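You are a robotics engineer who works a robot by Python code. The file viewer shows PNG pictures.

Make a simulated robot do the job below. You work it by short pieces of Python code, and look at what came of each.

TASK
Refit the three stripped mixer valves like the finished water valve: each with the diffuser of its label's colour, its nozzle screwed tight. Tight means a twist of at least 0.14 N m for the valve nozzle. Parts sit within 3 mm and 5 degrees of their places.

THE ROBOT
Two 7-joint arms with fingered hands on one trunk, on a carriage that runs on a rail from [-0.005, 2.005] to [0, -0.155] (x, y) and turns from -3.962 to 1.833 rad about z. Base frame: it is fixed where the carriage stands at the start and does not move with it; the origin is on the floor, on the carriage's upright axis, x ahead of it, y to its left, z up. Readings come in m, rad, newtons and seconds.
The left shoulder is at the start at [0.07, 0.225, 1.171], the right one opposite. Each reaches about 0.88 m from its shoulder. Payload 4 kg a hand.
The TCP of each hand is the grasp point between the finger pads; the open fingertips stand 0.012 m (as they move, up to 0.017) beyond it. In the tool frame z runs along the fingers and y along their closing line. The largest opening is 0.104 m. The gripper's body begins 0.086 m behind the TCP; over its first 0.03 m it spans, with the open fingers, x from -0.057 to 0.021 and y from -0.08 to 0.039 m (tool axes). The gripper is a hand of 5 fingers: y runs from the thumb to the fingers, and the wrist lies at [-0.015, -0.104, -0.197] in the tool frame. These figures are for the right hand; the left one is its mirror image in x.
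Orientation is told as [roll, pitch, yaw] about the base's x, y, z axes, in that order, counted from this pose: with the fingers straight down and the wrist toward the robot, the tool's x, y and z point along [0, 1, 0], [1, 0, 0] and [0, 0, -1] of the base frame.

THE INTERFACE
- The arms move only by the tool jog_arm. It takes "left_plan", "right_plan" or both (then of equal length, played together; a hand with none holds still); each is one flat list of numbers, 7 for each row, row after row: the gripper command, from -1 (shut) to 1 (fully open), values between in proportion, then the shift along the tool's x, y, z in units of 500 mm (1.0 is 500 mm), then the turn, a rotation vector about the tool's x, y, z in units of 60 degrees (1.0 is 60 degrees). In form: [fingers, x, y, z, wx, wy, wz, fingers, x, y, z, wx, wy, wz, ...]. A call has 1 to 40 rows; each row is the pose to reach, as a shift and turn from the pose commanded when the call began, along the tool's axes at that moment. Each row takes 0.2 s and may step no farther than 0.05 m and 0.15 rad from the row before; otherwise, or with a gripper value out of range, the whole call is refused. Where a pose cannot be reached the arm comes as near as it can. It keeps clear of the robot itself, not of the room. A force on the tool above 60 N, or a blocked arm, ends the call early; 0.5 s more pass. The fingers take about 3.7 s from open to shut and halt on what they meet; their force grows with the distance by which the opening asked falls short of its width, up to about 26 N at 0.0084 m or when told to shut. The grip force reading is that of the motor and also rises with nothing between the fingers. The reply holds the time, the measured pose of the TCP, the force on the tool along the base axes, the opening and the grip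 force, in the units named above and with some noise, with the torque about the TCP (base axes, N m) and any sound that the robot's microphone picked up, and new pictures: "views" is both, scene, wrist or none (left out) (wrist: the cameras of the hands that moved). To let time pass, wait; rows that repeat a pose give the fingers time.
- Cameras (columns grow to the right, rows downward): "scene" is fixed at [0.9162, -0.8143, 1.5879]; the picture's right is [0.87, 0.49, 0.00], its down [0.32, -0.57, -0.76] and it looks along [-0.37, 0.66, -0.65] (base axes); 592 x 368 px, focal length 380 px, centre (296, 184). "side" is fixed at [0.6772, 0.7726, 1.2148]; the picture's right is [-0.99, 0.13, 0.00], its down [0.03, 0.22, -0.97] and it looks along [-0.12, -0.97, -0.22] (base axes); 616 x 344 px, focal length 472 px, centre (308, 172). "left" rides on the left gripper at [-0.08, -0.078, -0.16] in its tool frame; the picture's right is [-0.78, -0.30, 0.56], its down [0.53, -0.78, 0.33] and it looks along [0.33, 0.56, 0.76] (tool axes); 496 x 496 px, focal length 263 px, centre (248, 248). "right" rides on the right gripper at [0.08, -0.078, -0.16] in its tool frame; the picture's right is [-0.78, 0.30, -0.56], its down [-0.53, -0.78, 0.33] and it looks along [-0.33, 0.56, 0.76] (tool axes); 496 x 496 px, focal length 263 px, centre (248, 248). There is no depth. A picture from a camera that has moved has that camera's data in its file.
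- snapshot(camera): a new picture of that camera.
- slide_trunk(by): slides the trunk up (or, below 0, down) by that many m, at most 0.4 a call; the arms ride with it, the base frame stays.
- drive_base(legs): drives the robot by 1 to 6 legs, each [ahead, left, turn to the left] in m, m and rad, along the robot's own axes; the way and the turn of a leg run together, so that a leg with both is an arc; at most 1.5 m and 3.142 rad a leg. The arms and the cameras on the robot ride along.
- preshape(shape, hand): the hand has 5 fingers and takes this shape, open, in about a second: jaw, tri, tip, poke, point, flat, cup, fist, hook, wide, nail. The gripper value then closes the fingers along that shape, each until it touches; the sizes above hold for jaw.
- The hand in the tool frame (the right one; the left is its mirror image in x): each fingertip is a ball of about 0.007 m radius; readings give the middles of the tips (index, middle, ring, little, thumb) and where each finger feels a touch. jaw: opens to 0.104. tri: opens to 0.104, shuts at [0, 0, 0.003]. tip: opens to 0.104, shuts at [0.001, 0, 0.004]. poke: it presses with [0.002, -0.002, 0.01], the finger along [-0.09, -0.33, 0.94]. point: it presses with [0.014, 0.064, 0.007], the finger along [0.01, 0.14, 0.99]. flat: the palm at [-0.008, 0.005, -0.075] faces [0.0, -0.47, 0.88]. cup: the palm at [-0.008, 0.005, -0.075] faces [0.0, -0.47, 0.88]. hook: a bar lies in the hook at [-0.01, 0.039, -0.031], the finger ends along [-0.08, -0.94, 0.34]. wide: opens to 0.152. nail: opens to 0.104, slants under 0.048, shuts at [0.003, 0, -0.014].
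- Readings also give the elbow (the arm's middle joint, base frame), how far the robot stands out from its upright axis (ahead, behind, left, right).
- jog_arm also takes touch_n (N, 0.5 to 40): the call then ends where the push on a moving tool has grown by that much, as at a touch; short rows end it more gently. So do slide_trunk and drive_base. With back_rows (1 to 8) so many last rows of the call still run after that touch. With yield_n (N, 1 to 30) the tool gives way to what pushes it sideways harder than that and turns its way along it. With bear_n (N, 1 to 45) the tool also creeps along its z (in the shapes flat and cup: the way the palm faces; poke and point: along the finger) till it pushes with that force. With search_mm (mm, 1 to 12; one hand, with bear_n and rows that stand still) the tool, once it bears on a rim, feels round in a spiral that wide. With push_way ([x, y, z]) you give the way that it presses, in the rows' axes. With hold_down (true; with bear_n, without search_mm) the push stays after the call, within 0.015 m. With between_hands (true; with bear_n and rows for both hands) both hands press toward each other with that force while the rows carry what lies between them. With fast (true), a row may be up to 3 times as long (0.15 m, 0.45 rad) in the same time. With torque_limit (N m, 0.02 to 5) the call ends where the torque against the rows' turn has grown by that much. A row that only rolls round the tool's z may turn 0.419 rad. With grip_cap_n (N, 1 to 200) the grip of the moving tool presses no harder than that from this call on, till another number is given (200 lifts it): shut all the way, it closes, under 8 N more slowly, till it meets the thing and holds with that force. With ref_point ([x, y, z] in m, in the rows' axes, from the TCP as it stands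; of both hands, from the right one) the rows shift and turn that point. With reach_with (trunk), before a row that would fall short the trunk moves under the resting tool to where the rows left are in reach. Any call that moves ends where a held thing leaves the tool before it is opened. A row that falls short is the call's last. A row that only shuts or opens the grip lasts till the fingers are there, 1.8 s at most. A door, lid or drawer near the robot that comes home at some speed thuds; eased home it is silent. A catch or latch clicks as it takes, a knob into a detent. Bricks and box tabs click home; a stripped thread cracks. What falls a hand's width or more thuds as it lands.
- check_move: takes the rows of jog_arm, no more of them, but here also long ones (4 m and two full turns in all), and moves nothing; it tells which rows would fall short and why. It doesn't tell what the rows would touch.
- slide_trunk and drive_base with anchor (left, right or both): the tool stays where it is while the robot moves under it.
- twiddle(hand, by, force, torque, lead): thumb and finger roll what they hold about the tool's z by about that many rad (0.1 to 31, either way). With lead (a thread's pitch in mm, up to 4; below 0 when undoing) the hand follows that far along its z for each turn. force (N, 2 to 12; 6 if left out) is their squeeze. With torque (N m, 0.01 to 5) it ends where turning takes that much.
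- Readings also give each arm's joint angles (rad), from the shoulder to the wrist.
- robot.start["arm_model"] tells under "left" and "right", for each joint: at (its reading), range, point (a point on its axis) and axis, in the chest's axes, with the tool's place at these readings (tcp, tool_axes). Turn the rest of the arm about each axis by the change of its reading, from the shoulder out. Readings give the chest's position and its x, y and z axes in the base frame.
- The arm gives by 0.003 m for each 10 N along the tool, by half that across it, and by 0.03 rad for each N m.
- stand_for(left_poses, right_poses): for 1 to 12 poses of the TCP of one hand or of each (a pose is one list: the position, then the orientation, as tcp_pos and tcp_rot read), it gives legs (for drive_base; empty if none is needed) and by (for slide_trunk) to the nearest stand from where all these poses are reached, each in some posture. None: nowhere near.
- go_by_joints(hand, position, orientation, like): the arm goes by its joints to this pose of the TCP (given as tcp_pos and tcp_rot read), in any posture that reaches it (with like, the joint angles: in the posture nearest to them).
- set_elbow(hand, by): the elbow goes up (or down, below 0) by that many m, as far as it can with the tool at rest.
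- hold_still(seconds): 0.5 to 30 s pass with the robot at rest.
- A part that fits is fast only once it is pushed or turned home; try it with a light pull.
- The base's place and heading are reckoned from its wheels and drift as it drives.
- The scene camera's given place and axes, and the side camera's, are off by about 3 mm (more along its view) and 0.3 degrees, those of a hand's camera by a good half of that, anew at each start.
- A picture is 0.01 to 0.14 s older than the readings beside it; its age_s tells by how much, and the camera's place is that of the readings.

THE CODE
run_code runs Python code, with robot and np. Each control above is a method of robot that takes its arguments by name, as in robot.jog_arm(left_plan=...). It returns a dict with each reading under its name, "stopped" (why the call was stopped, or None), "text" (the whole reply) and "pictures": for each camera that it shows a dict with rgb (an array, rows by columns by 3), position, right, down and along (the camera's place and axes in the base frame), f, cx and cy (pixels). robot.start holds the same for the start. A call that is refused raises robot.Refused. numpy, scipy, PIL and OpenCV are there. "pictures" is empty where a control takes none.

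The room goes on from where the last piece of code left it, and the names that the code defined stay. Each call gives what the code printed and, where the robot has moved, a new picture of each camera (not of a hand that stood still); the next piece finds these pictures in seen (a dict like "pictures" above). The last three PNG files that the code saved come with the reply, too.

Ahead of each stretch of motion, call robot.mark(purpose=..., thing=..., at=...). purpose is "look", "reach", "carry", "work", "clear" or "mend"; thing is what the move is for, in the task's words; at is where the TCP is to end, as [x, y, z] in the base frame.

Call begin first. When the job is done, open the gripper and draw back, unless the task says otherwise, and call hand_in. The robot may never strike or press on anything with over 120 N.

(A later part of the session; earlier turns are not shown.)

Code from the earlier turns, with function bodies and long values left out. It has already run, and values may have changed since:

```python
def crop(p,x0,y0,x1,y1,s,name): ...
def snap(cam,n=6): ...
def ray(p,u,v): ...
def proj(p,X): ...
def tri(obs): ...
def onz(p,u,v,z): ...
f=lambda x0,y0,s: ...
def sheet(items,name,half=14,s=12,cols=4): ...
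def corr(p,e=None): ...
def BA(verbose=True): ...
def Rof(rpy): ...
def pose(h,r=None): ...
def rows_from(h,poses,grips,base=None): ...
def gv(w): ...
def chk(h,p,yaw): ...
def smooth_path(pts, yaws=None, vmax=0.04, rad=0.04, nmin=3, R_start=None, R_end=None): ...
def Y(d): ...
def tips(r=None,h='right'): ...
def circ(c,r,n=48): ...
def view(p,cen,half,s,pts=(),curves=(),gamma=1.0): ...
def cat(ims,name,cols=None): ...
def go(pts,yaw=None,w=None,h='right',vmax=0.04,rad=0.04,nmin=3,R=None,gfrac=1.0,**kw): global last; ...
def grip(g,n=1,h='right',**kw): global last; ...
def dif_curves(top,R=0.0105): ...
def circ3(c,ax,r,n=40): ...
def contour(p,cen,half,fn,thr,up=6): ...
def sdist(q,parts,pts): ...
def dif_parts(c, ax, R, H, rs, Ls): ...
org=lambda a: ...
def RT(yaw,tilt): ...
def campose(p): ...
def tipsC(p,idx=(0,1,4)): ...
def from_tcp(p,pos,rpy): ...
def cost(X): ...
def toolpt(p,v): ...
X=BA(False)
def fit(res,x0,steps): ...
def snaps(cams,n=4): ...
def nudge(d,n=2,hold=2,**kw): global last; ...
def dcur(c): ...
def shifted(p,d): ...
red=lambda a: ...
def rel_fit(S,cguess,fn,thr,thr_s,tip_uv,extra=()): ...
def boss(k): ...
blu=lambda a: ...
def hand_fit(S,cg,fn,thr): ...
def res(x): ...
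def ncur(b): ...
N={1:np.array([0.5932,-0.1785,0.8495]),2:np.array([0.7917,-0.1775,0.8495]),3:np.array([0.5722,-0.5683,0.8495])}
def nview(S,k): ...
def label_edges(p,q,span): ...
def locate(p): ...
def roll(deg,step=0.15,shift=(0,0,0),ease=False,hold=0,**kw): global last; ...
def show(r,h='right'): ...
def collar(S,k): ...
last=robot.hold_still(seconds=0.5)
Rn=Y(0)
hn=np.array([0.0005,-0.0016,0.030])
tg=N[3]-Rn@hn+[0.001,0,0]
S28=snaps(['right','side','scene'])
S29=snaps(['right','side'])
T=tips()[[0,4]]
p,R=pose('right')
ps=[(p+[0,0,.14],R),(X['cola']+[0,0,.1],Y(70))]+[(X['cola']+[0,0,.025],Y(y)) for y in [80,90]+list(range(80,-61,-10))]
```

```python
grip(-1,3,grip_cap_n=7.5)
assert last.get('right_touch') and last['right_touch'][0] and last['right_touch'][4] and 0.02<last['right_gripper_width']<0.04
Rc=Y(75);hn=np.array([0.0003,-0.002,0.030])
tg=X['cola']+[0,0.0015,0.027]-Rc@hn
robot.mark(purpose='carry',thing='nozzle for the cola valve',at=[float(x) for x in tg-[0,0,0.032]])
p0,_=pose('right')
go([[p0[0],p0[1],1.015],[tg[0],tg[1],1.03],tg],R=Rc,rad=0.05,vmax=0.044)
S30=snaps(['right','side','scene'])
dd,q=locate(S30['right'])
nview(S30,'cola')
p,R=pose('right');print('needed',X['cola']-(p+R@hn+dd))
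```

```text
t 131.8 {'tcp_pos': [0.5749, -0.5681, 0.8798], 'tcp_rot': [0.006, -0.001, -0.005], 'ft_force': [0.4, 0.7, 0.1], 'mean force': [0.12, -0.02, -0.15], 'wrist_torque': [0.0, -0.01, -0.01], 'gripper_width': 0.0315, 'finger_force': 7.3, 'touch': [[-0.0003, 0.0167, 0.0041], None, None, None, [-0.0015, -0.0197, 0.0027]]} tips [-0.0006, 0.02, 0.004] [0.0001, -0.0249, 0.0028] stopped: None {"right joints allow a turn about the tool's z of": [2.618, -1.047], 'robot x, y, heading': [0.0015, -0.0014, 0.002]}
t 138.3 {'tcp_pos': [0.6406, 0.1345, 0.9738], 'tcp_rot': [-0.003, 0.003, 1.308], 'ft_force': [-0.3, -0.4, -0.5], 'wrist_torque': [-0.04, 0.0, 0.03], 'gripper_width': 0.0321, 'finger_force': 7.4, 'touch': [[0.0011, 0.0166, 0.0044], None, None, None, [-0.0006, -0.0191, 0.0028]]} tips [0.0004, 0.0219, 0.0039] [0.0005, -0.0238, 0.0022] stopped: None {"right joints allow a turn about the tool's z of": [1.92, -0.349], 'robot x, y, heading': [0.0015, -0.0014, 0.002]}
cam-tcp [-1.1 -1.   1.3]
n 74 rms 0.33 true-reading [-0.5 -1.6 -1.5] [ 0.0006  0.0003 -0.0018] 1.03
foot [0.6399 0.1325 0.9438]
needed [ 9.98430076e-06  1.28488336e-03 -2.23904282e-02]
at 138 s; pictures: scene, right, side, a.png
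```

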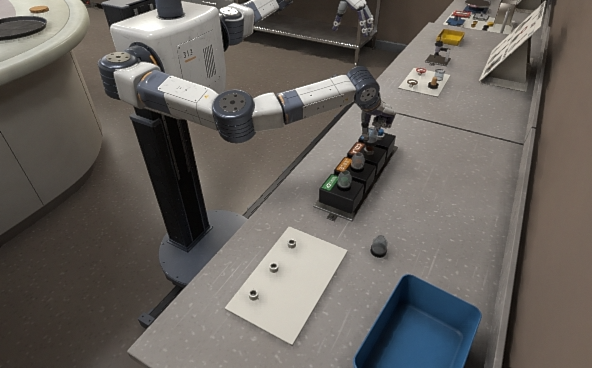

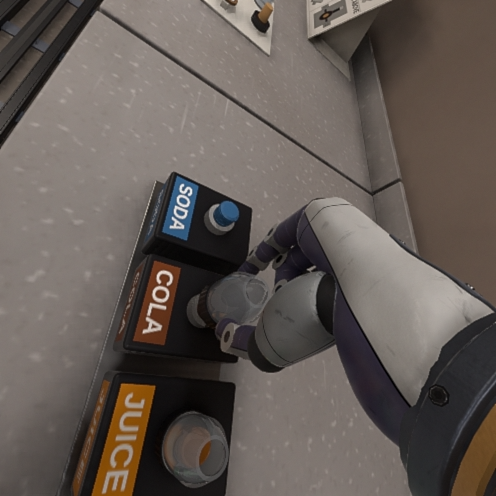

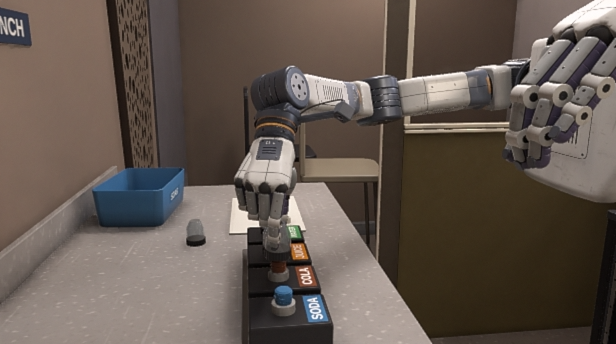

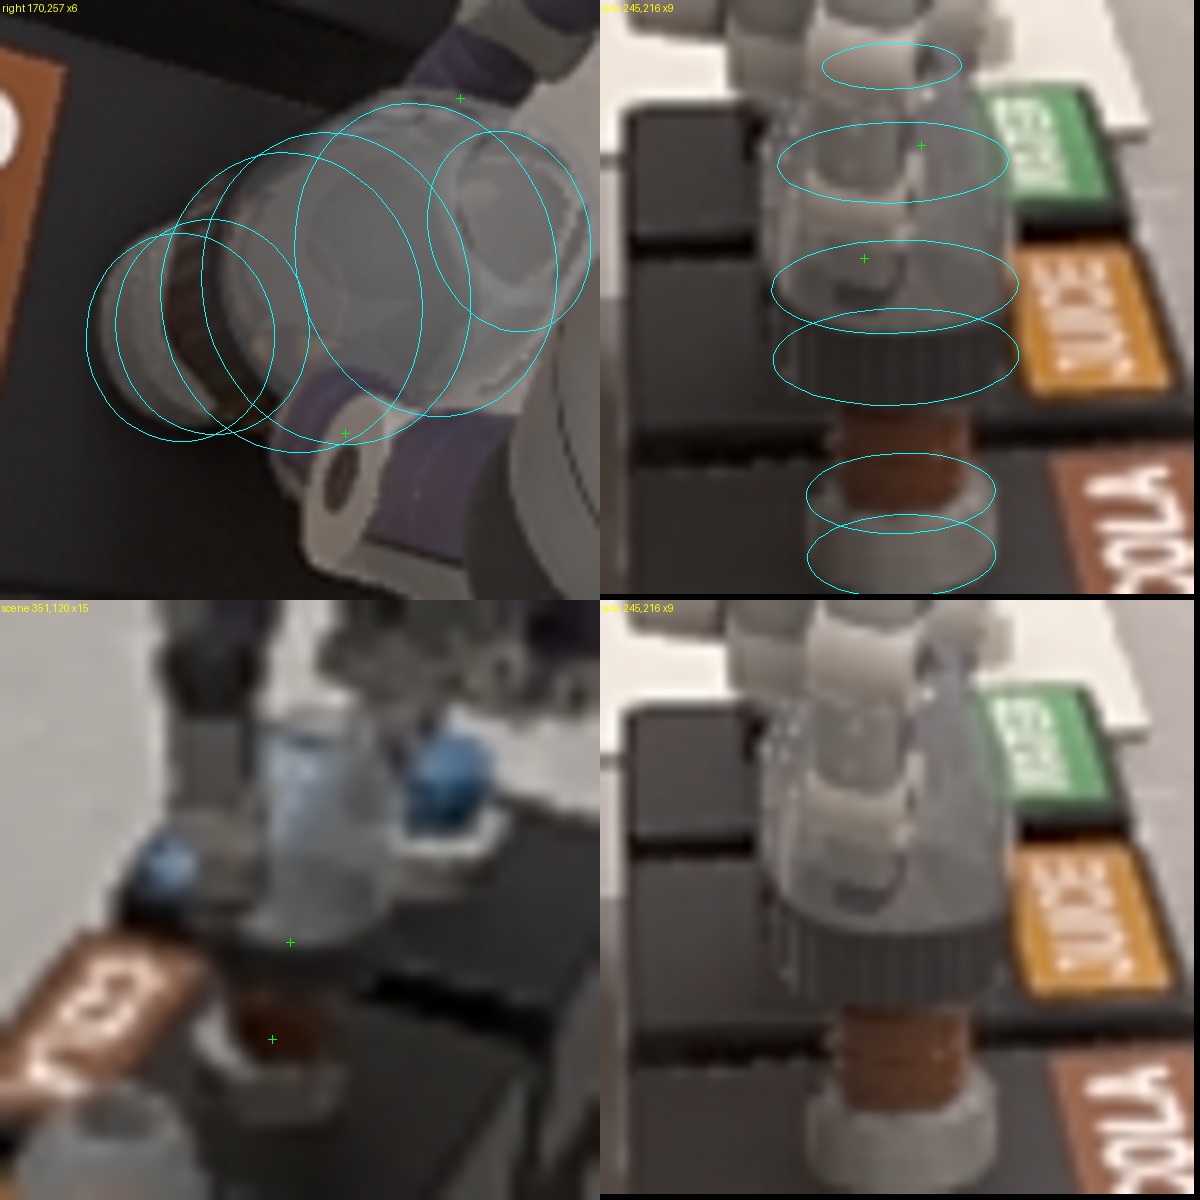

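```python
hn=np.array([0.0003,-0.0012,0.030])
p,R=pose('right');d=np.array([-0.0003,0.0005,0])
go([p+d+[0,0,-0.007],p+d+[0,0,-0.0345]],R=R,vmax=0.005,touch_n=3)
S31=snaps(['right','side','scene'])
dd,q=locate(S31['right']);print(collar(S31,'cola'))
nview(S31,'cola')
```

```text
t 140.9 {'tcp_pos': [0.6403, 0.1357, 0.9441], 'tcp_rot': [-0.003, 0.002, 1.308], 'ft_force': [0.9, 0.7, 0.0], 'wrist_torque': [0.04, -0.05, 0.02], 'gripper_width': 0.0327, 'finger_force': 7.5, 'touch': [[0.0006, 0.0169, 0.0043], None, None, None, [-0.0012, -0.0191, 0.0033]]} tips [0.0013, 0.022, 0.0042] [-0.0003, -0.0248, 0.0031] stopped: stopped in row 11 (right hand): the force on the tool changed by as much as was asked; the commanded pose now lies on the row's line, as far along as the tool got {"right joints allow a turn about the tool's z of": [1.92, -0.349], 'robot x, y, heading': [0.0015, -0.0014, 0.002]}
cam-tcp [ 0.1 -1.5  0.5]
n 71 rms 0.39 true-reading [-0.4 -2.5 -1.1] [ 0.0006  0.0004 -0.0029] 1.14
[0.9259, 0.9259, 0.9253]
foot [0.6398 0.1345 0.9141]
at 141 s; pictures: scene, right, side, a.png
```

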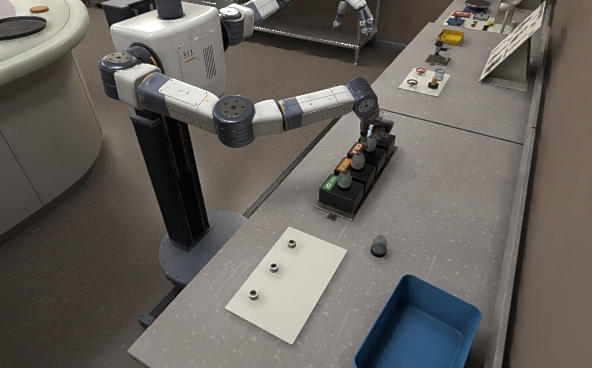

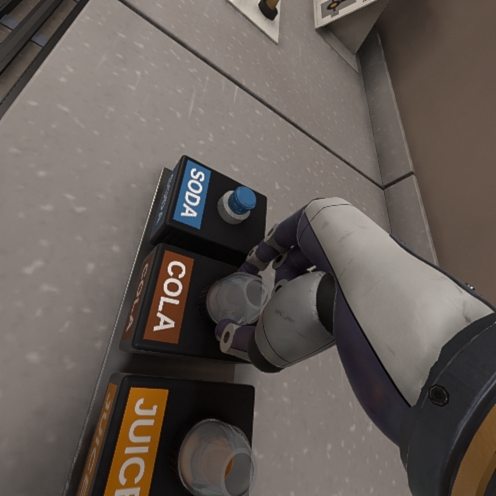

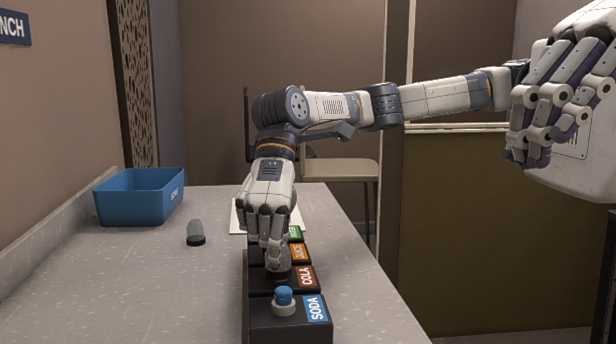

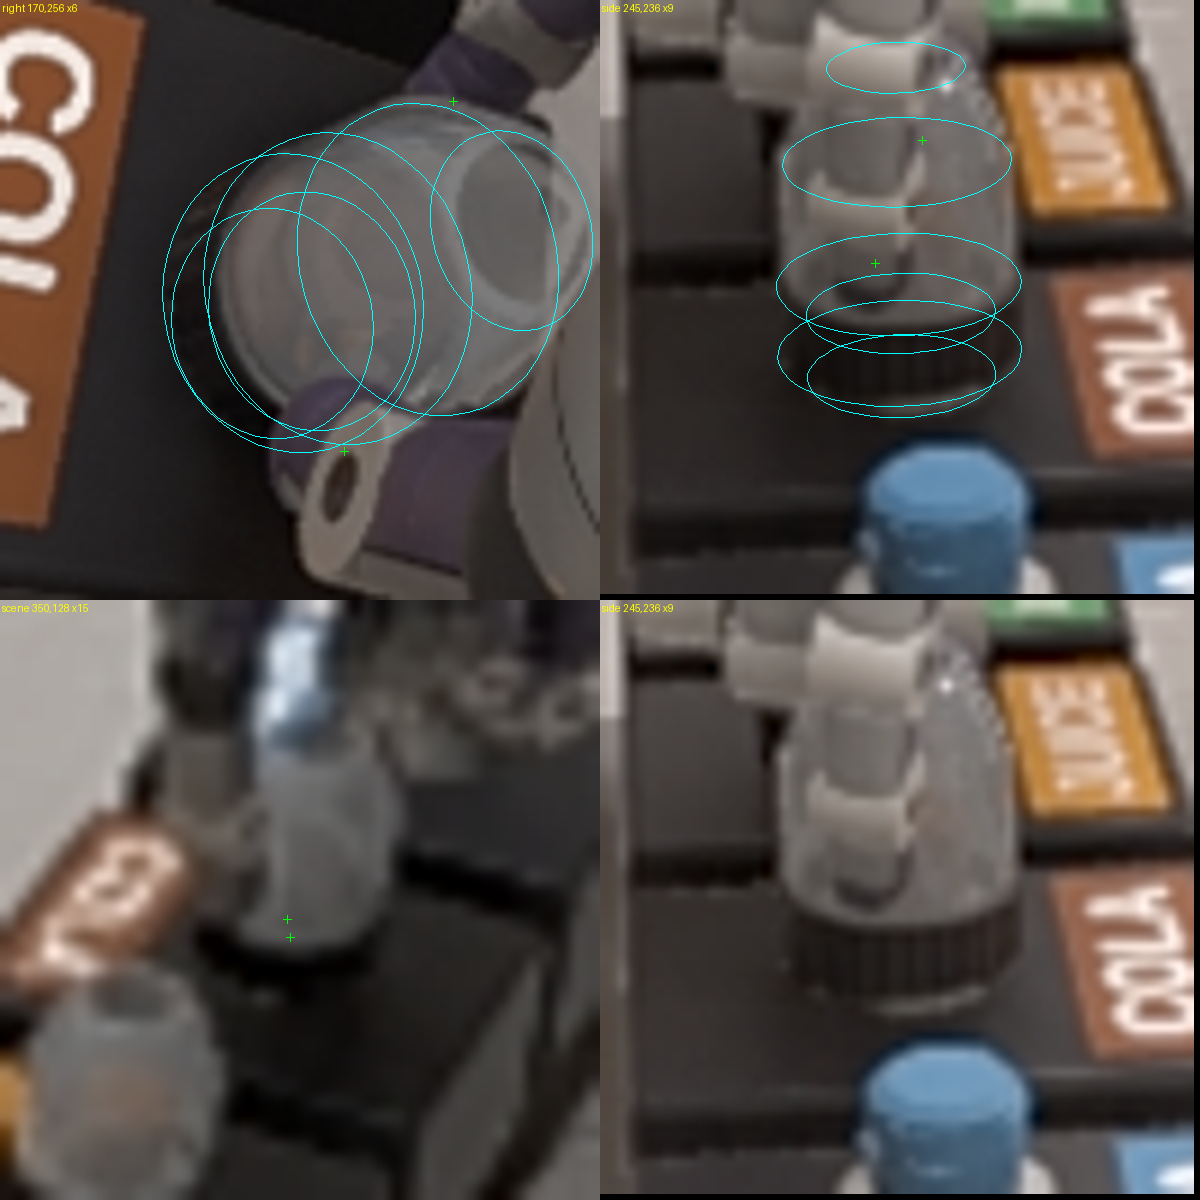

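```python
p,R=pose('right')
robot.mark(purpose='work',thing='nozzle of the cola valve',at=[float(p[0]),float(p[1]),0.940])
roll(55,bear_n=2.5,torque_limit=0.12,grip_cap_n=12)
assert last['stopped'] is None
last=robot.twiddle(hand='right',by=4.0,force=7,torque=0.1,lead=3.0);show(last)
S32=snaps(['right','side','scene'])
print(collar(S32,'cola'))
nview(S32,'cola')
```

```text
t 142.8 {'tcp_pos': [0.6412, 0.1351, 0.9423], 'tcp_rot': [-0.008, -0.009, 0.35], 'ft_force': [0.2, 0.0, 1.8], 'wrist_torque': [-0.02, 0.03, 0.03], 'gripper_width': 0.0298, 'finger_force': 12.1, 'touch': [[-0.0001, 0.0168, 0.0043], None, None, None, [0.0008, -0.0187, 0.003]]} tips [-0.0005, 0.02, 0.0043] [0.0001, -0.024, 0.0029] stopped: None {"right joints allow a turn about the tool's z of": [0.873, -1.396], 'robot x, y, heading': [0.0015, -0.0014, 0.002]}
t 157.5 {'tcp_pos': [0.6391, 0.1357, 0.9407], 'tcp_rot': [-0.01, 0.003, 0.352], 'ft_force': [0.0, 0.2, 0.0], 'wrist_torque': [0.0, 0.04, 0.01], 'gripper_width': 0.0336, 'finger_force': 0.0} tips [0.0064, 0.0249, 0.0037] [-0.0071, -0.0263, 0.005] stopped: None {'robot x, y, heading': [0.0015, -0.0014, 0.002], 'fingers rolled': 4.032, 'strokes': 7}
cam-tcp [ 0.3 -1.3  2.3]
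[0.923, 0.9232, 0.9231]
foot [0.6379 0.1353 0.9107]
at 158 s; pictures: scene, right, side, a.png
```

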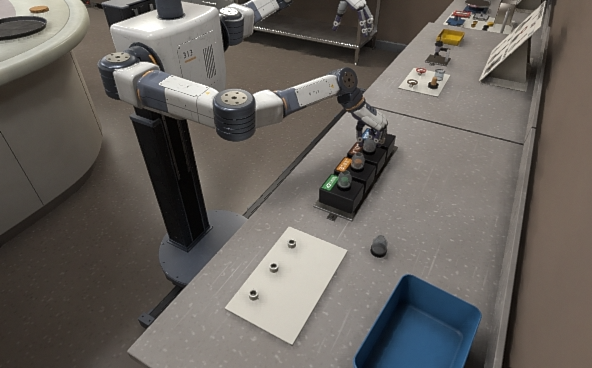

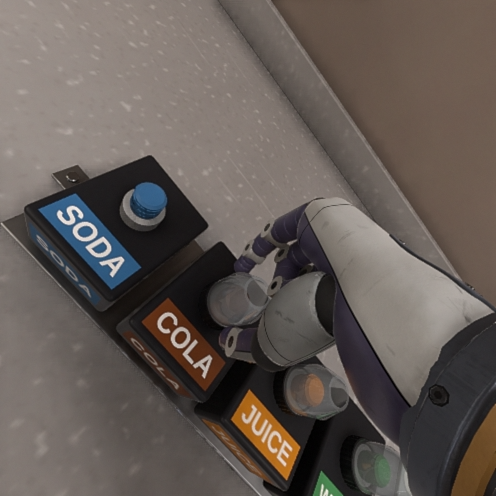

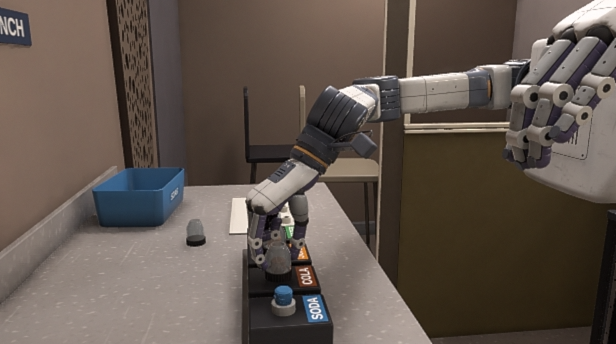

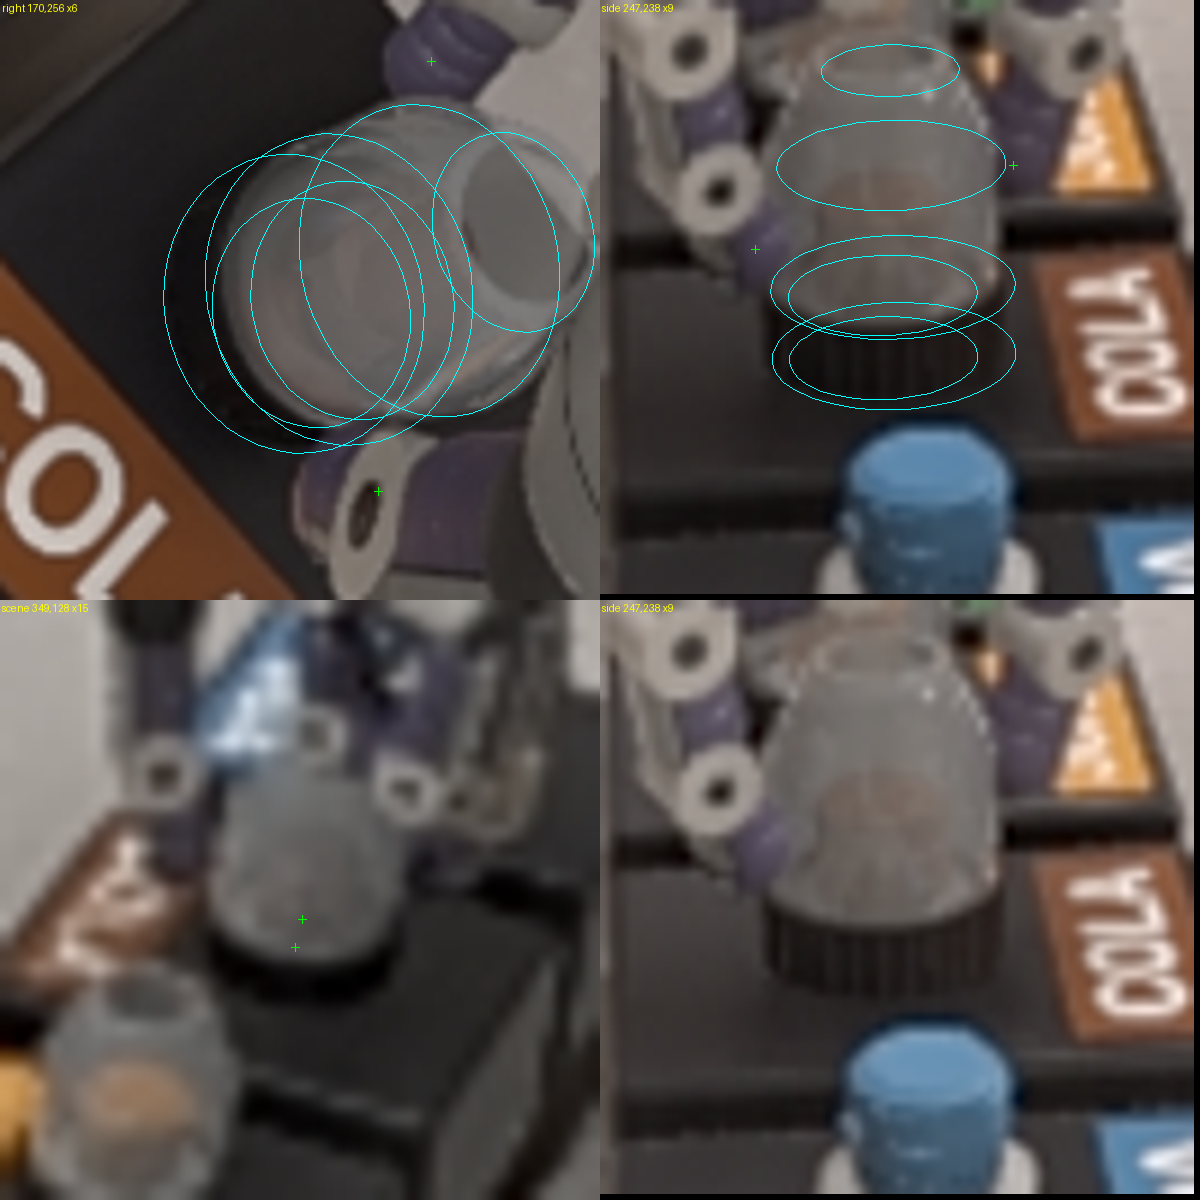

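```python
last=robot.twiddle(hand='right',by=5.0,force=7,torque=0.09,lead=3.0);show(last)
S33=snaps(['right','side'])
print(collar(S33,'cola'))
```

```text
t 168.4 {'tcp_pos': [0.64, 0.1349, 0.941], 'tcp_rot': [-0.01, 0.001, 0.35], 'ft_force': [0.6, 0.4, 0.3], 'mean force': [-1.4, -0.68, 0.06], 'wrist_torque': [-0.02, -0.01, 0.05], 'gripper_width': 0.0402, 'finger_force': 0.0} tips [-0.0002, 0.0276, 0.0031] [0.0006, -0.028, 0.0034] stopped: the twist at the wrist rose to the torque asked for {'robot x, y, heading': [0.0015, -0.0014, 0.002], 'fingers rolled': 2.548, 'strokes': 4}
cam-tcp [ 0.5 -1.1  0.2]
[0.9216, 0.9216, 0.9215]
at 168 s; pictures: scene, right, side
```

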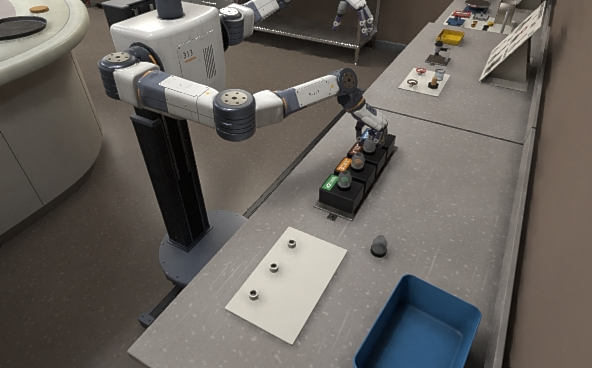

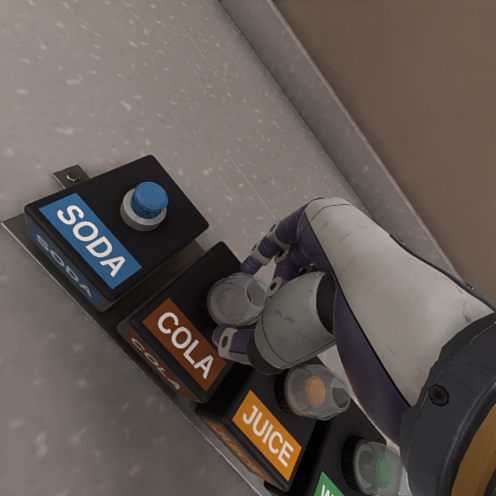

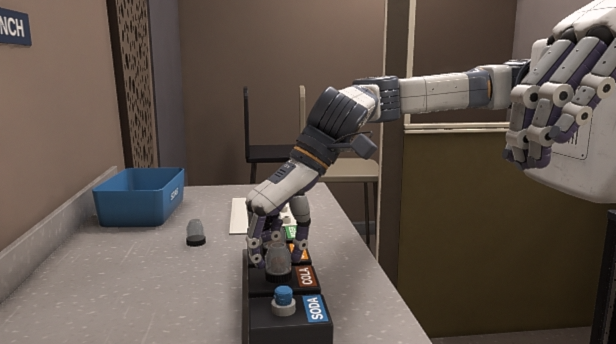

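```python
grip(-1,3,grip_cap_n=22)
roll(45,step=0.025,torque_limit=0.2)
last=robot.hold_still(seconds=0.5);show(last)
S34=snaps(['side']);print(collar(S34,'cola'))
```

```text
t 170.1 {'tcp_pos': [0.6409, 0.1356, 0.9404], 'tcp_rot': [-0.01, 0.001, 0.352], 'ft_force': [0.6, 2.1, 0.5], 'mean force': [-0.25, 0.12, 0.02], 'wrist_torque': [0.02, -0.06, 0.04], 'gripper_width': 0.0283, 'finger_force': 10.0, 'touch': [[0.0022, 0.0165, 0.0044], None, None, None, [-0.0011, -0.0195, 0.003]]} tips [0.0027, 0.0213, 0.0039] [0.0006, -0.0244, 0.0033] stopped: None {"right joints allow a turn about the tool's z of": [0.873, -1.396], 'robot x, y, heading': [0.0015, -0.0014, 0.002]}
t 171.4 {'tcp_pos': [0.6344, 0.1461, 0.9399], 'tcp_rot': [0.001, 0.0, 0.341], 'ft_force': [-1.3, 18.7, 0.2], 'wrist_torque': [-0.04, 0.01, 0.11], 'gripper_width': 0.0244, 'finger_force': 22.1, 'touch': [[0.001, 0.0117, 0.0031], None, None, None, [0.0004, -0.0109, 0.0012]]} tips [0.003, 0.014, 0.0027] [0.0021, -0.0155, 0.0007] stopped: stopped in row 3 (right hand): the torque grew by the amount asked; the commanded pose is now the measured one {"right joints allow a turn about the tool's z of": [0.873, -1.396], 'robot x, y, heading': [0.0015, -0.0013, 0.004]}
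t 171.9 {'tcp_pos': [0.6384, 0.1487, 0.9376], 'tcp_rot': [0.001, -0.002, 0.341], 'ft_force': [6.5, 22.1, -0.2], 'mean force': [4.61, 21.76, 0.22], 'wrist_torque': [0.0, 0.01, 0.1], 'gripper_width': 0.0181, 'finger_force': 21.9, 'touch': [[-0.001, 0.0073, 0.0031], None, None, None, [0.0039, 0.0015, -0.0044]]} tips [0.0019, 0.01, 0.0019] [0.0091, 0.0041, -0.0067] stopped: None {'robot x, y, heading': [0.0015, -0.0013, 0.002]}
[0.9214, 0.9213, 0.921]
at 172 s; pictures: scene, right, left, side
```

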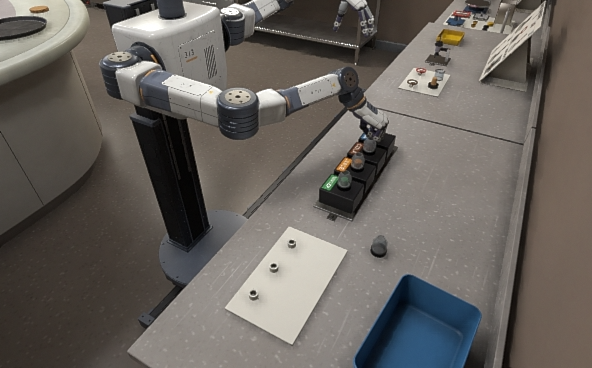

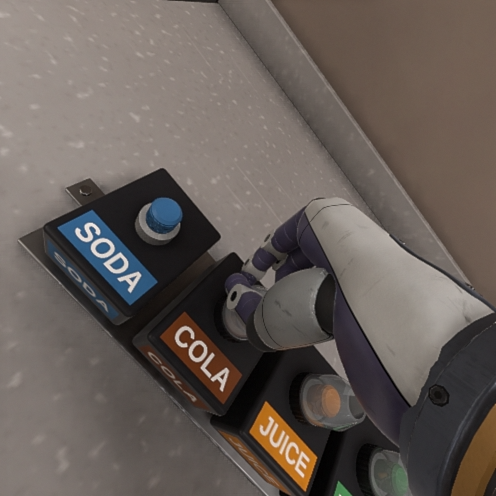

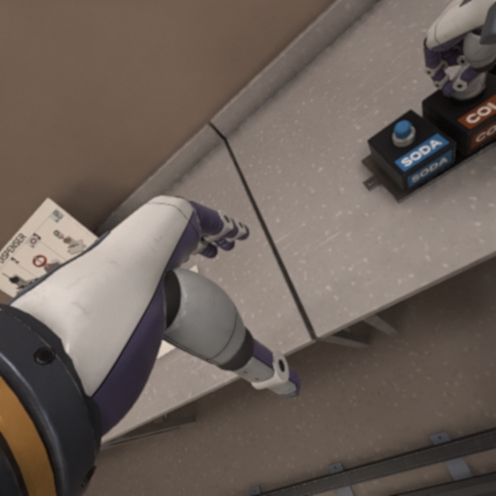

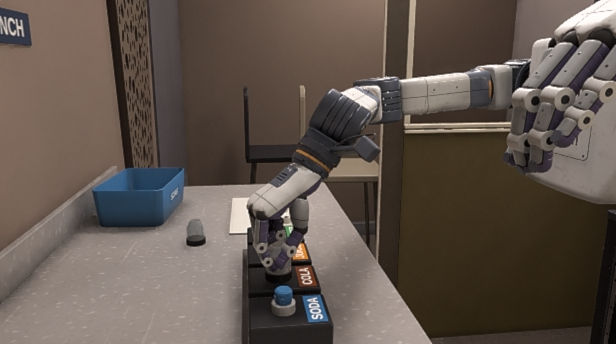

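```python
robot.mark(purpose='mend',thing='nozzle of the cola valve',at=[0.640,0.133,0.94])
grip(gv(0.052),1,grip_cap_n=12)
S35=snaps(['right','side','scene'])
dd,q=locate(S35['right']);print(collar(S35,'cola'))
nview(S35,'cola')
p,R=pose('right');print('needed',X['cola']-(p+R@hn+dd))
for S in(S31,S32,S33):
    d_,q=locate(S['right']);a,Ra=campose(S['right']);print('axis in tool',np.round(Ra.T@(np.array([*X['cola'][:2],a[2]])-a-d_),4))
```

```text
t 175.1 {'tcp_pos': [0.6389, 0.1526, 0.941], 'tcp_rot': [0.005, -0.004, 0.347], 'ft_force': [-0.5, 0.0, 0.5], 'mean force': [0.76, 0.98, -0.08], 'wrist_torque': [-0.03, -0.02, 0.01], 'gripper_width': 0.0538, 'finger_force': 0.1} tips [0.0001, 0.0341, 0.004] [0.0003, -0.034, 0.0021] stopped: None {"right joints allow a turn about the tool's z of": [0.873, -1.396], 'robot x, y, heading': [0.0015, -0.0014, 0.002]}
cam-tcp [-0.3 -0.8  0.7]
n 79 rms 0.33 true-reading [-0.9 -2.5 -0.9] [ 0.006   0.0009 -0.0009] 1.17
[0.9213, 0.9214, 0.9214]
foot [0.6377 0.1527 0.911 ]
needed [ 0.00252695 -0.01793703  0.00980729]
n 71 rms 0.39 true-reading [-0.4 -2.5 -1.1] [ 0.0006  0.0004 -0.0029] 1.14
axis in tool [ 0.0003 -0.0011 -0.0011]
n 90 rms 0.24 true-reading [ 0.6 -2.8  0.1] [ 0.0061  0.0008 -0.0015] 1.18
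axis in tool [-0.0005 -0.0005  0.0002]
n 87 rms 0.26 true-reading [-0.4 -1.7 -1.1] [ 0.0057  0.0008 -0.0015] 1.19
axis in tool [-0.0008 -0.0006 -0.0011]
at 175 s; pictures: scene, right, left, side, a.png
```

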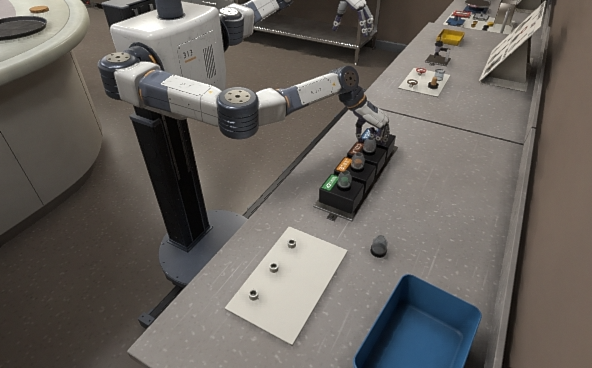

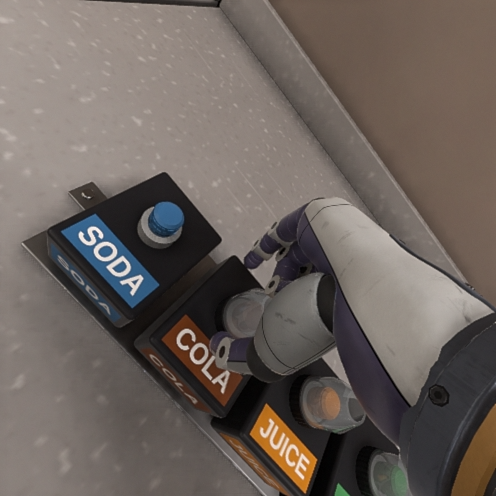

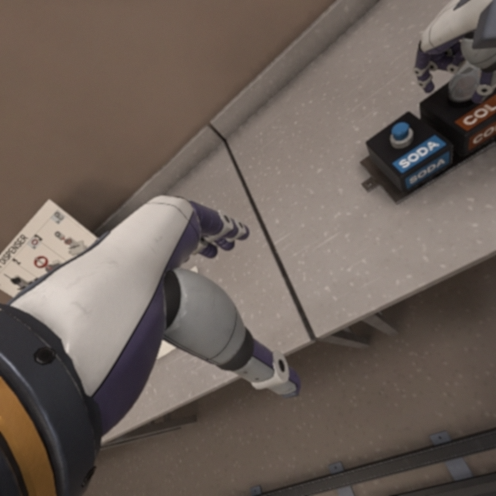

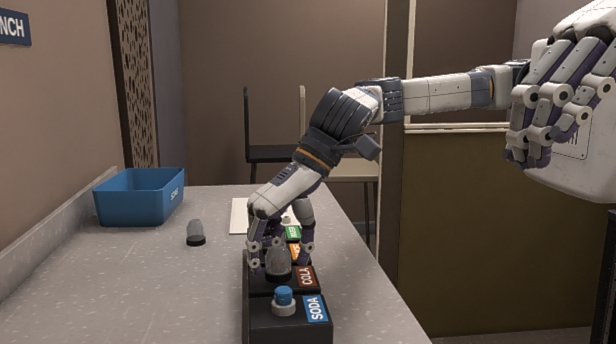

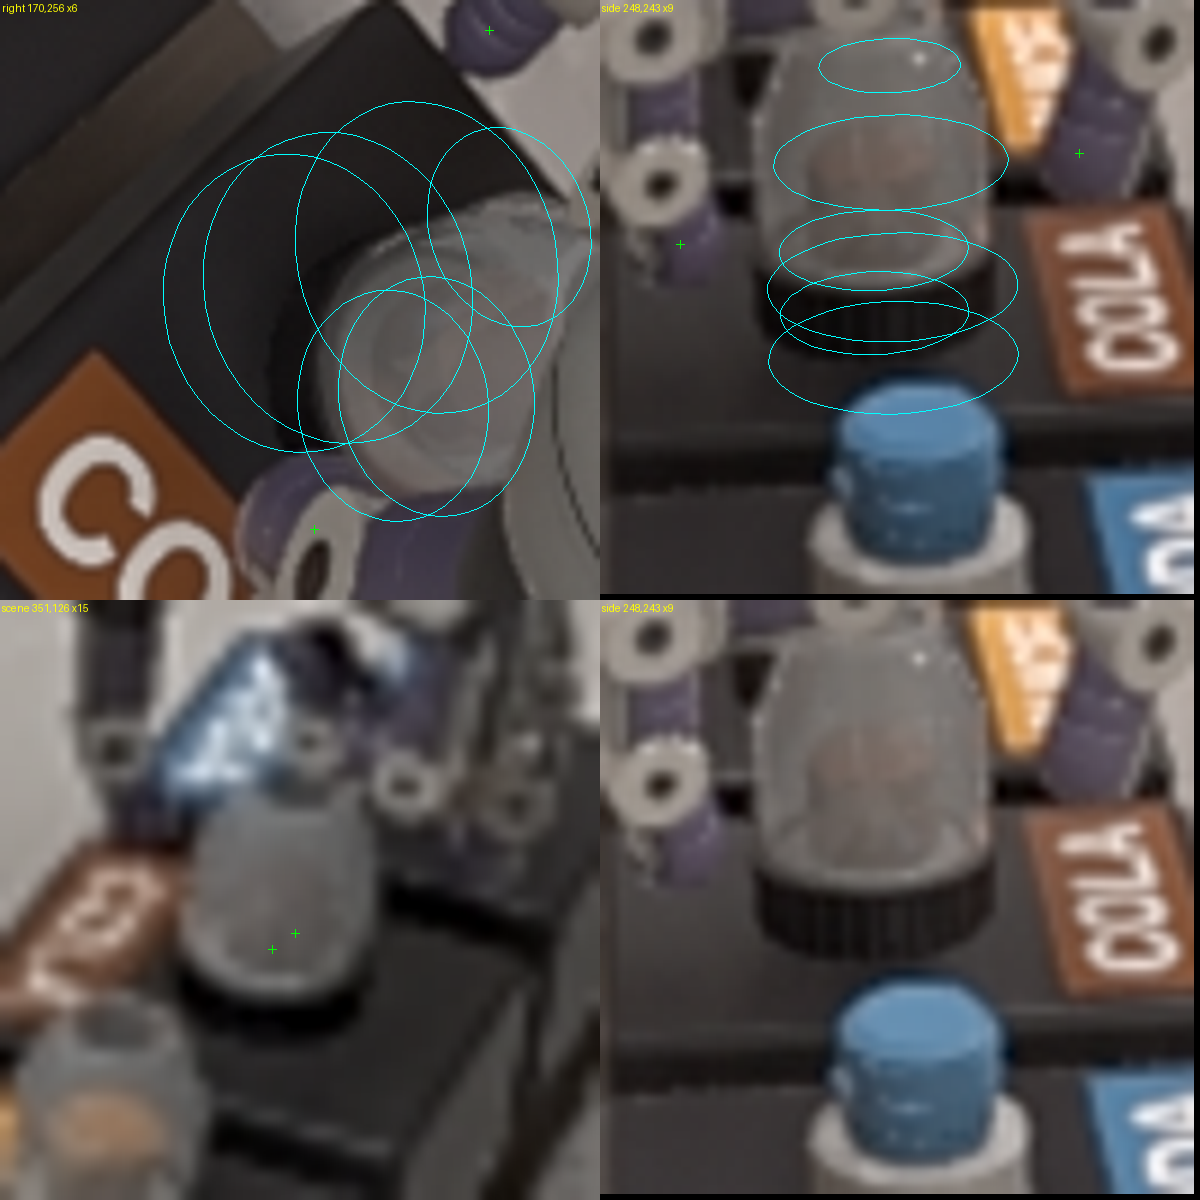

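```python
p,R=pose('right')
go([p+[0.0028,-0.0182,0]],R=Rof([-0.003,0,0.35]),vmax=0.008)
S36=snaps(['right'],2)
def axis_in_tool(S,k):
    d_,q=locate(S['right']);a,Ra=campose(S['right']);v=Ra.T@(np.array([*X[k][:2],a[2]])-a-d_);print('axis in tool',np.round(v,4));return v
v=axis_in_tool(S36,'cola')
if abs(v[0]-0.0005)<0.0012:
    grip(-1,3,grip_cap_n=12)
```

```text
t 176.4 {'tcp_pos': [0.6417, 0.1195, 0.9391], 'tcp_rot': [-0.009, 0.002, 0.33], 'ft_force': [0.7, 0.0, 0.3], 'wrist_torque': [0.0, -0.01, -0.02], 'gripper_width': 0.0537, 'finger_force': 0.0} tips [0.0001, 0.0337, 0.005] [-0.0002, -0.0339, 0.0029] stopped: None {"right joints allow a turn about the tool's z of": [1.047, -1.396], 'robot x, y, heading': [0.0015, -0.0014, 0.002]}
cam-tcp [ 0.7 -1.3  2. ]
n 95 rms 0.27 true-reading [-0.5 -1.9  0.1] [ 0.0089  0.0011 -0.0009] 1.22
axis in tool [ 0.0145  0.003  -0.0001]
at 176 s; pictures: scene, right, side
```

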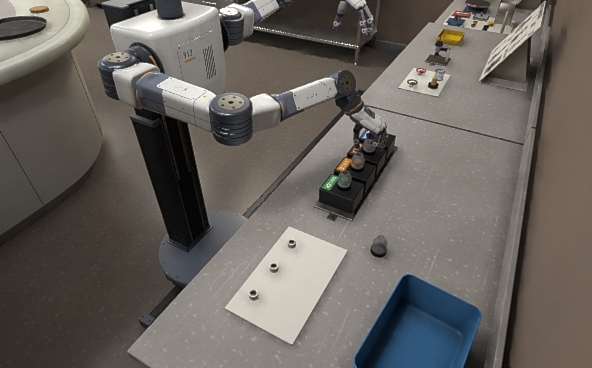

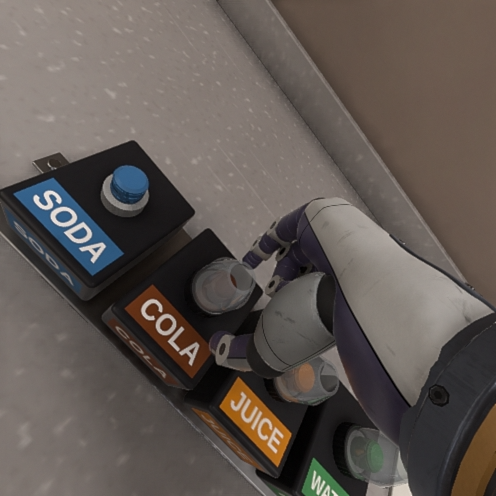

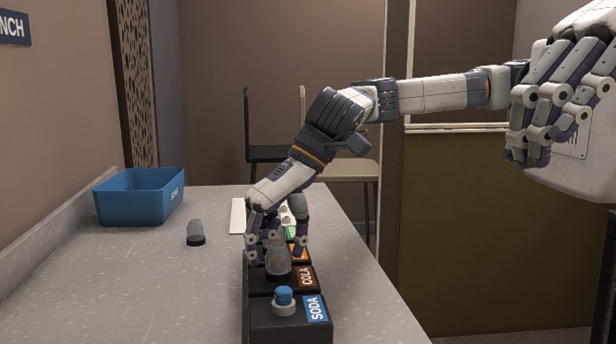

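```python
p,R=pose('right')
d=R@np.array([v[0]-0.0005,v[1]+0.0012,0]);d[2]=0.0008
go([p+d],R=Rof([-0.006,0,0.33]),vmax=0.007)
S36=snaps(['right'],2)
v=axis_in_tool(S36,'cola')
if abs(v[0]-0.0005)<0.0012:
    grip(-1,3,grip_cap_n=12)
```

```text
t 177.9 {'tcp_pos': [0.6406, 0.1337, 0.9405], 'tcp_rot': [-0.013, 0.002, 0.33], 'ft_force': [0.0, 0.3, 0.5], 'wrist_torque': [0.0, -0.01, 0.05], 'gripper_width': 0.0537, 'finger_force': 0.1} tips [0.0001, 0.0337, 0.005] [-0.0002, -0.0339, 0.0029] stopped: None {"right joints allow a turn about the tool's z of": [0.873, -1.396], 'robot x, y, heading': [0.0015, -0.0014, 0.002]}
cam-tcp [ 0.1 -0.5  2. ]
n 91 rms 0.26 true-reading [-0.  -1.7 -0. ] [ 0.0066  0.0009 -0.0023] 1.18
axis in tool [ 0.0006 -0.0011 -0.    ]
t 180.0 {'tcp_pos': [0.6411, 0.1336, 0.94], 'tcp_rot': [-0.006, 0.002, 0.328], 'ft_force': [1.7, 0.9, -0.9], 'mean force': [0.39, 0.36, 0.16], 'wrist_torque': [0.0, -0.02, -0.07], 'gripper_width': 0.0286, 'finger_force': 11.8, 'touch': [[-0.0004, 0.0154, 0.004], None, None, None, [-0.0002, -0.0196, 0.0033]]} tips [0.0001, 0.0206, 0.0041] [0.0001, -0.0251, 0.0038] stopped: None {"right joints allow a turn about the tool's z of": [0.873, -1.396], 'robot x, y, heading': [0.0015, -0.0014, 0.002]}
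at 180 s; pictures: scene, right, side
```

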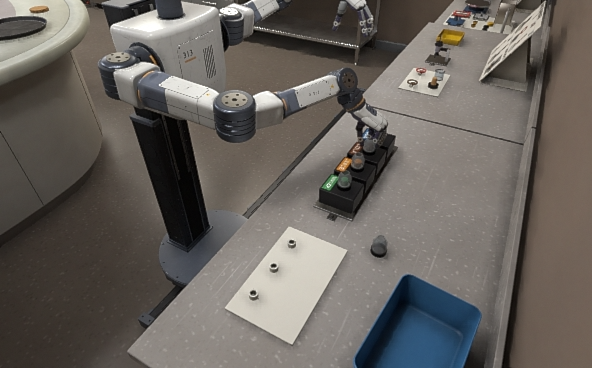

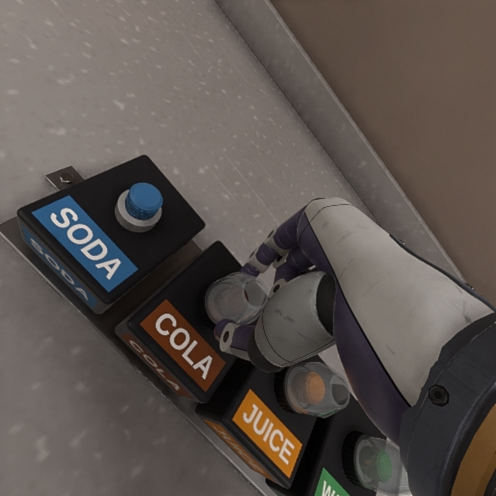

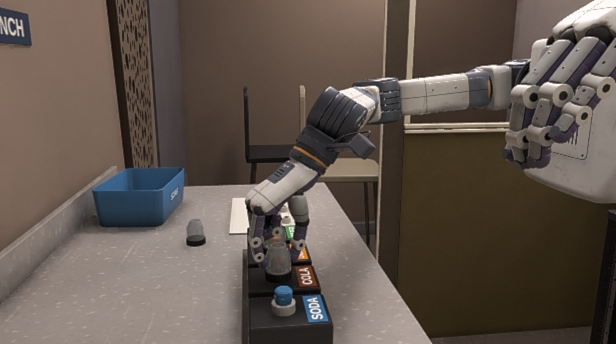

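```python
p,R=pose('right')
robot.mark(purpose='work',thing='nozzle of the cola valve',at=[float(x) for x in p])
roll(20,step=0.025,torque_limit=0.2)
last=robot.hold_still(seconds=0.5);show(last)
```

```text
t 183.1 {'tcp_pos': [0.6428, 0.1347, 0.9408], 'tcp_rot': [-0.005, -0.005, 0.128], 'ft_force': [0.2, 0.5, -0.6], 'wrist_torque': [0.02, 0.01, 0.23], 'gripper_width': 0.0271, 'finger_force': 12.2, 'touch': [[-0.0001, 0.0166, 0.0037], None, None, None, [-0.0022, -0.0207, 0.0028]]} tips [0.0, 0.0203, 0.0042] [-0.0024, -0.0246, 0.0032] stopped: stopped in row 10 (right hand): the torque grew by the amount asked; the commanded pose is now the measured one {"right joints allow a turn about the tool's z of": [0.698, -1.571], 'robot x, y, heading': [0.0015, -0.0014, 0.002]}
t 183.6 {'tcp_pos': [0.6428, 0.1347, 0.9408], 'tcp_rot': [-0.005, -0.005, 0.128], 'ft_force': [0.4, -0.3, -0.3], 'mean force': [0.93, 0.04, -0.05], 'wrist_torque': [-0.01, -0.03, 0.24], 'gripper_width': 0.0271, 'finger_force': 12.1, 'touch': [[-0.0001, 0.0161, 0.0041], None, None, None, [-0.0017, -0.0197, 0.0028]]} tips [0.0, 0.0203, 0.0042] [-0.0024, -0.0246, 0.0032] stopped: None {'robot x, y, heading': [0.0015, -0.0014, 0.002]}
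at 184 s; pictures: scene, right, side
```

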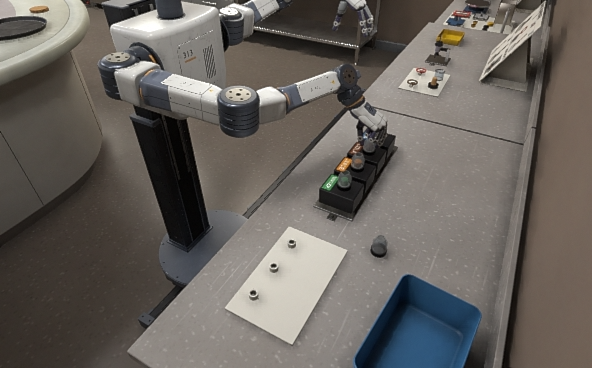

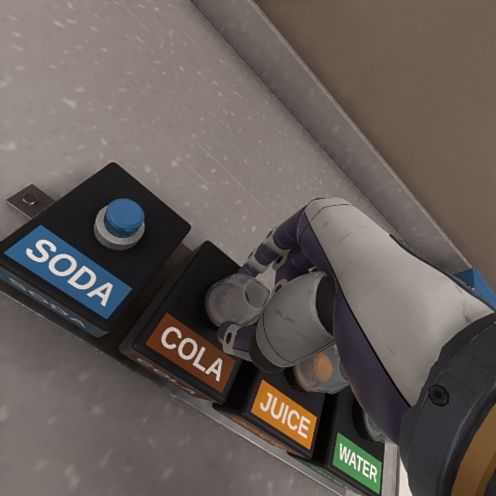

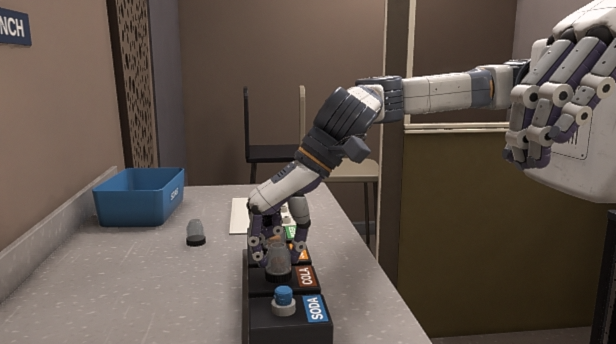

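```python
p,R=pose('right')
Rn=Y(5);hn=np.array([0.0005,-0.0016,0.030]);tg=N[2]-Rn@hn+[0.0015,0,0]
ps=[(p+[0,0,.07],R),(np.array([tg[0]-.005,tg[1],.98]),Rn),(tg,Rn),(tg+[-.005,0,.13],Rn),(X['soda']+[0.002,0.002,.105],Y(50))]+[(X['soda']+[0.002,0.002,.022],Y(y)) for y in(55,40,25,18)]
t_=robot.check_move(right_plan=rows_from('right',ps,[-1]*len(ps)))['text'];print(t_[:400])
assert t_.startswith('every')
robot.mark(purpose='clear',thing='nozzle of the cola valve',at=[float(p[0]),float(p[1]),1.01])
grip(gv(0.063),1)
robot.mark(purpose='reach',thing='nozzle for the soda valve',at=[float(x) for x in tg])
p,R=pose('right')
go([p+[0,0,0.07],[tg[0]-.003,tg[1],0.98],tg+[0,0,0.05]],R=Rn,rad=0.035)
S37=snaps(['right','side','scene'])
T=tips()[[0,4]];print(tg,collar(S37,'cola'))
cat([view(S37['right'],N[2]+[0,0,.03],56,5,T,ncur(N[2])),view(S37['side'],N[2]+[0,0,.05],28,10,T,ncur(N[2])),view(S37['side'],X['cola']+[0,0,.02],28,10,[],[])],'a.png')
```

```text
every row is in reach
right fingertips at the last pose, as now bent (base frame): [[0.659, 0.234, 0.938], [0.641, 0.22, 1.001], [0.643, 0.203, 1.008], [0.647, 0.191, 1.013], [0.617, 0.219, 0.939]]
t 185.2 {'tcp_pos': [0.6426, 0.1347, 0.9408], 'tcp_rot': [-0.005, -0.002, 0.121], 'ft_force': [0.2, 0.1, -0.6], 'mean force': [0.23, 0.14, 0.04], 'wrist_torque': [0.02, -0.01, -0.03], 'gripper_width': 0.0626, 'finger_force': 0.1} tips [0.0004, 0.0383, 0.0042] [0.0001, -0.04, 0.0027] stopped: None {"right joints allow a turn about the tool's z of": [0.698, -1.571], 'robot x, y, heading': [0.0015, -0.0014, 0.002]}
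t 188.8 {'tcp_pos': [0.7953, -0.179, 0.9289], 'tcp_rot': [-0.001, -0.006, 0.091], 'ft_force': [-0.3, 1.1, 0.2], 'wrist_torque': [-0.01, -0.01, -0.01], 'gripper_width': 0.0626, 'finger_force': 0.0} tips [0.0004, 0.0383, 0.0042] [0.0001, -0.04, 0.0027] stopped: None {"right joints allow a turn about the tool's z of": [0.873, -0.524], 'robot x, y, heading': [0.0015, -0.0014, 0.002]}
cam-tcp [-0.4  0.7  2.2]
[ 0.79483749 -0.17785865  0.8795    ] [0.9213, 0.9213, 0.9212]
at 189 s; pictures: scene, right, side, a.png
```

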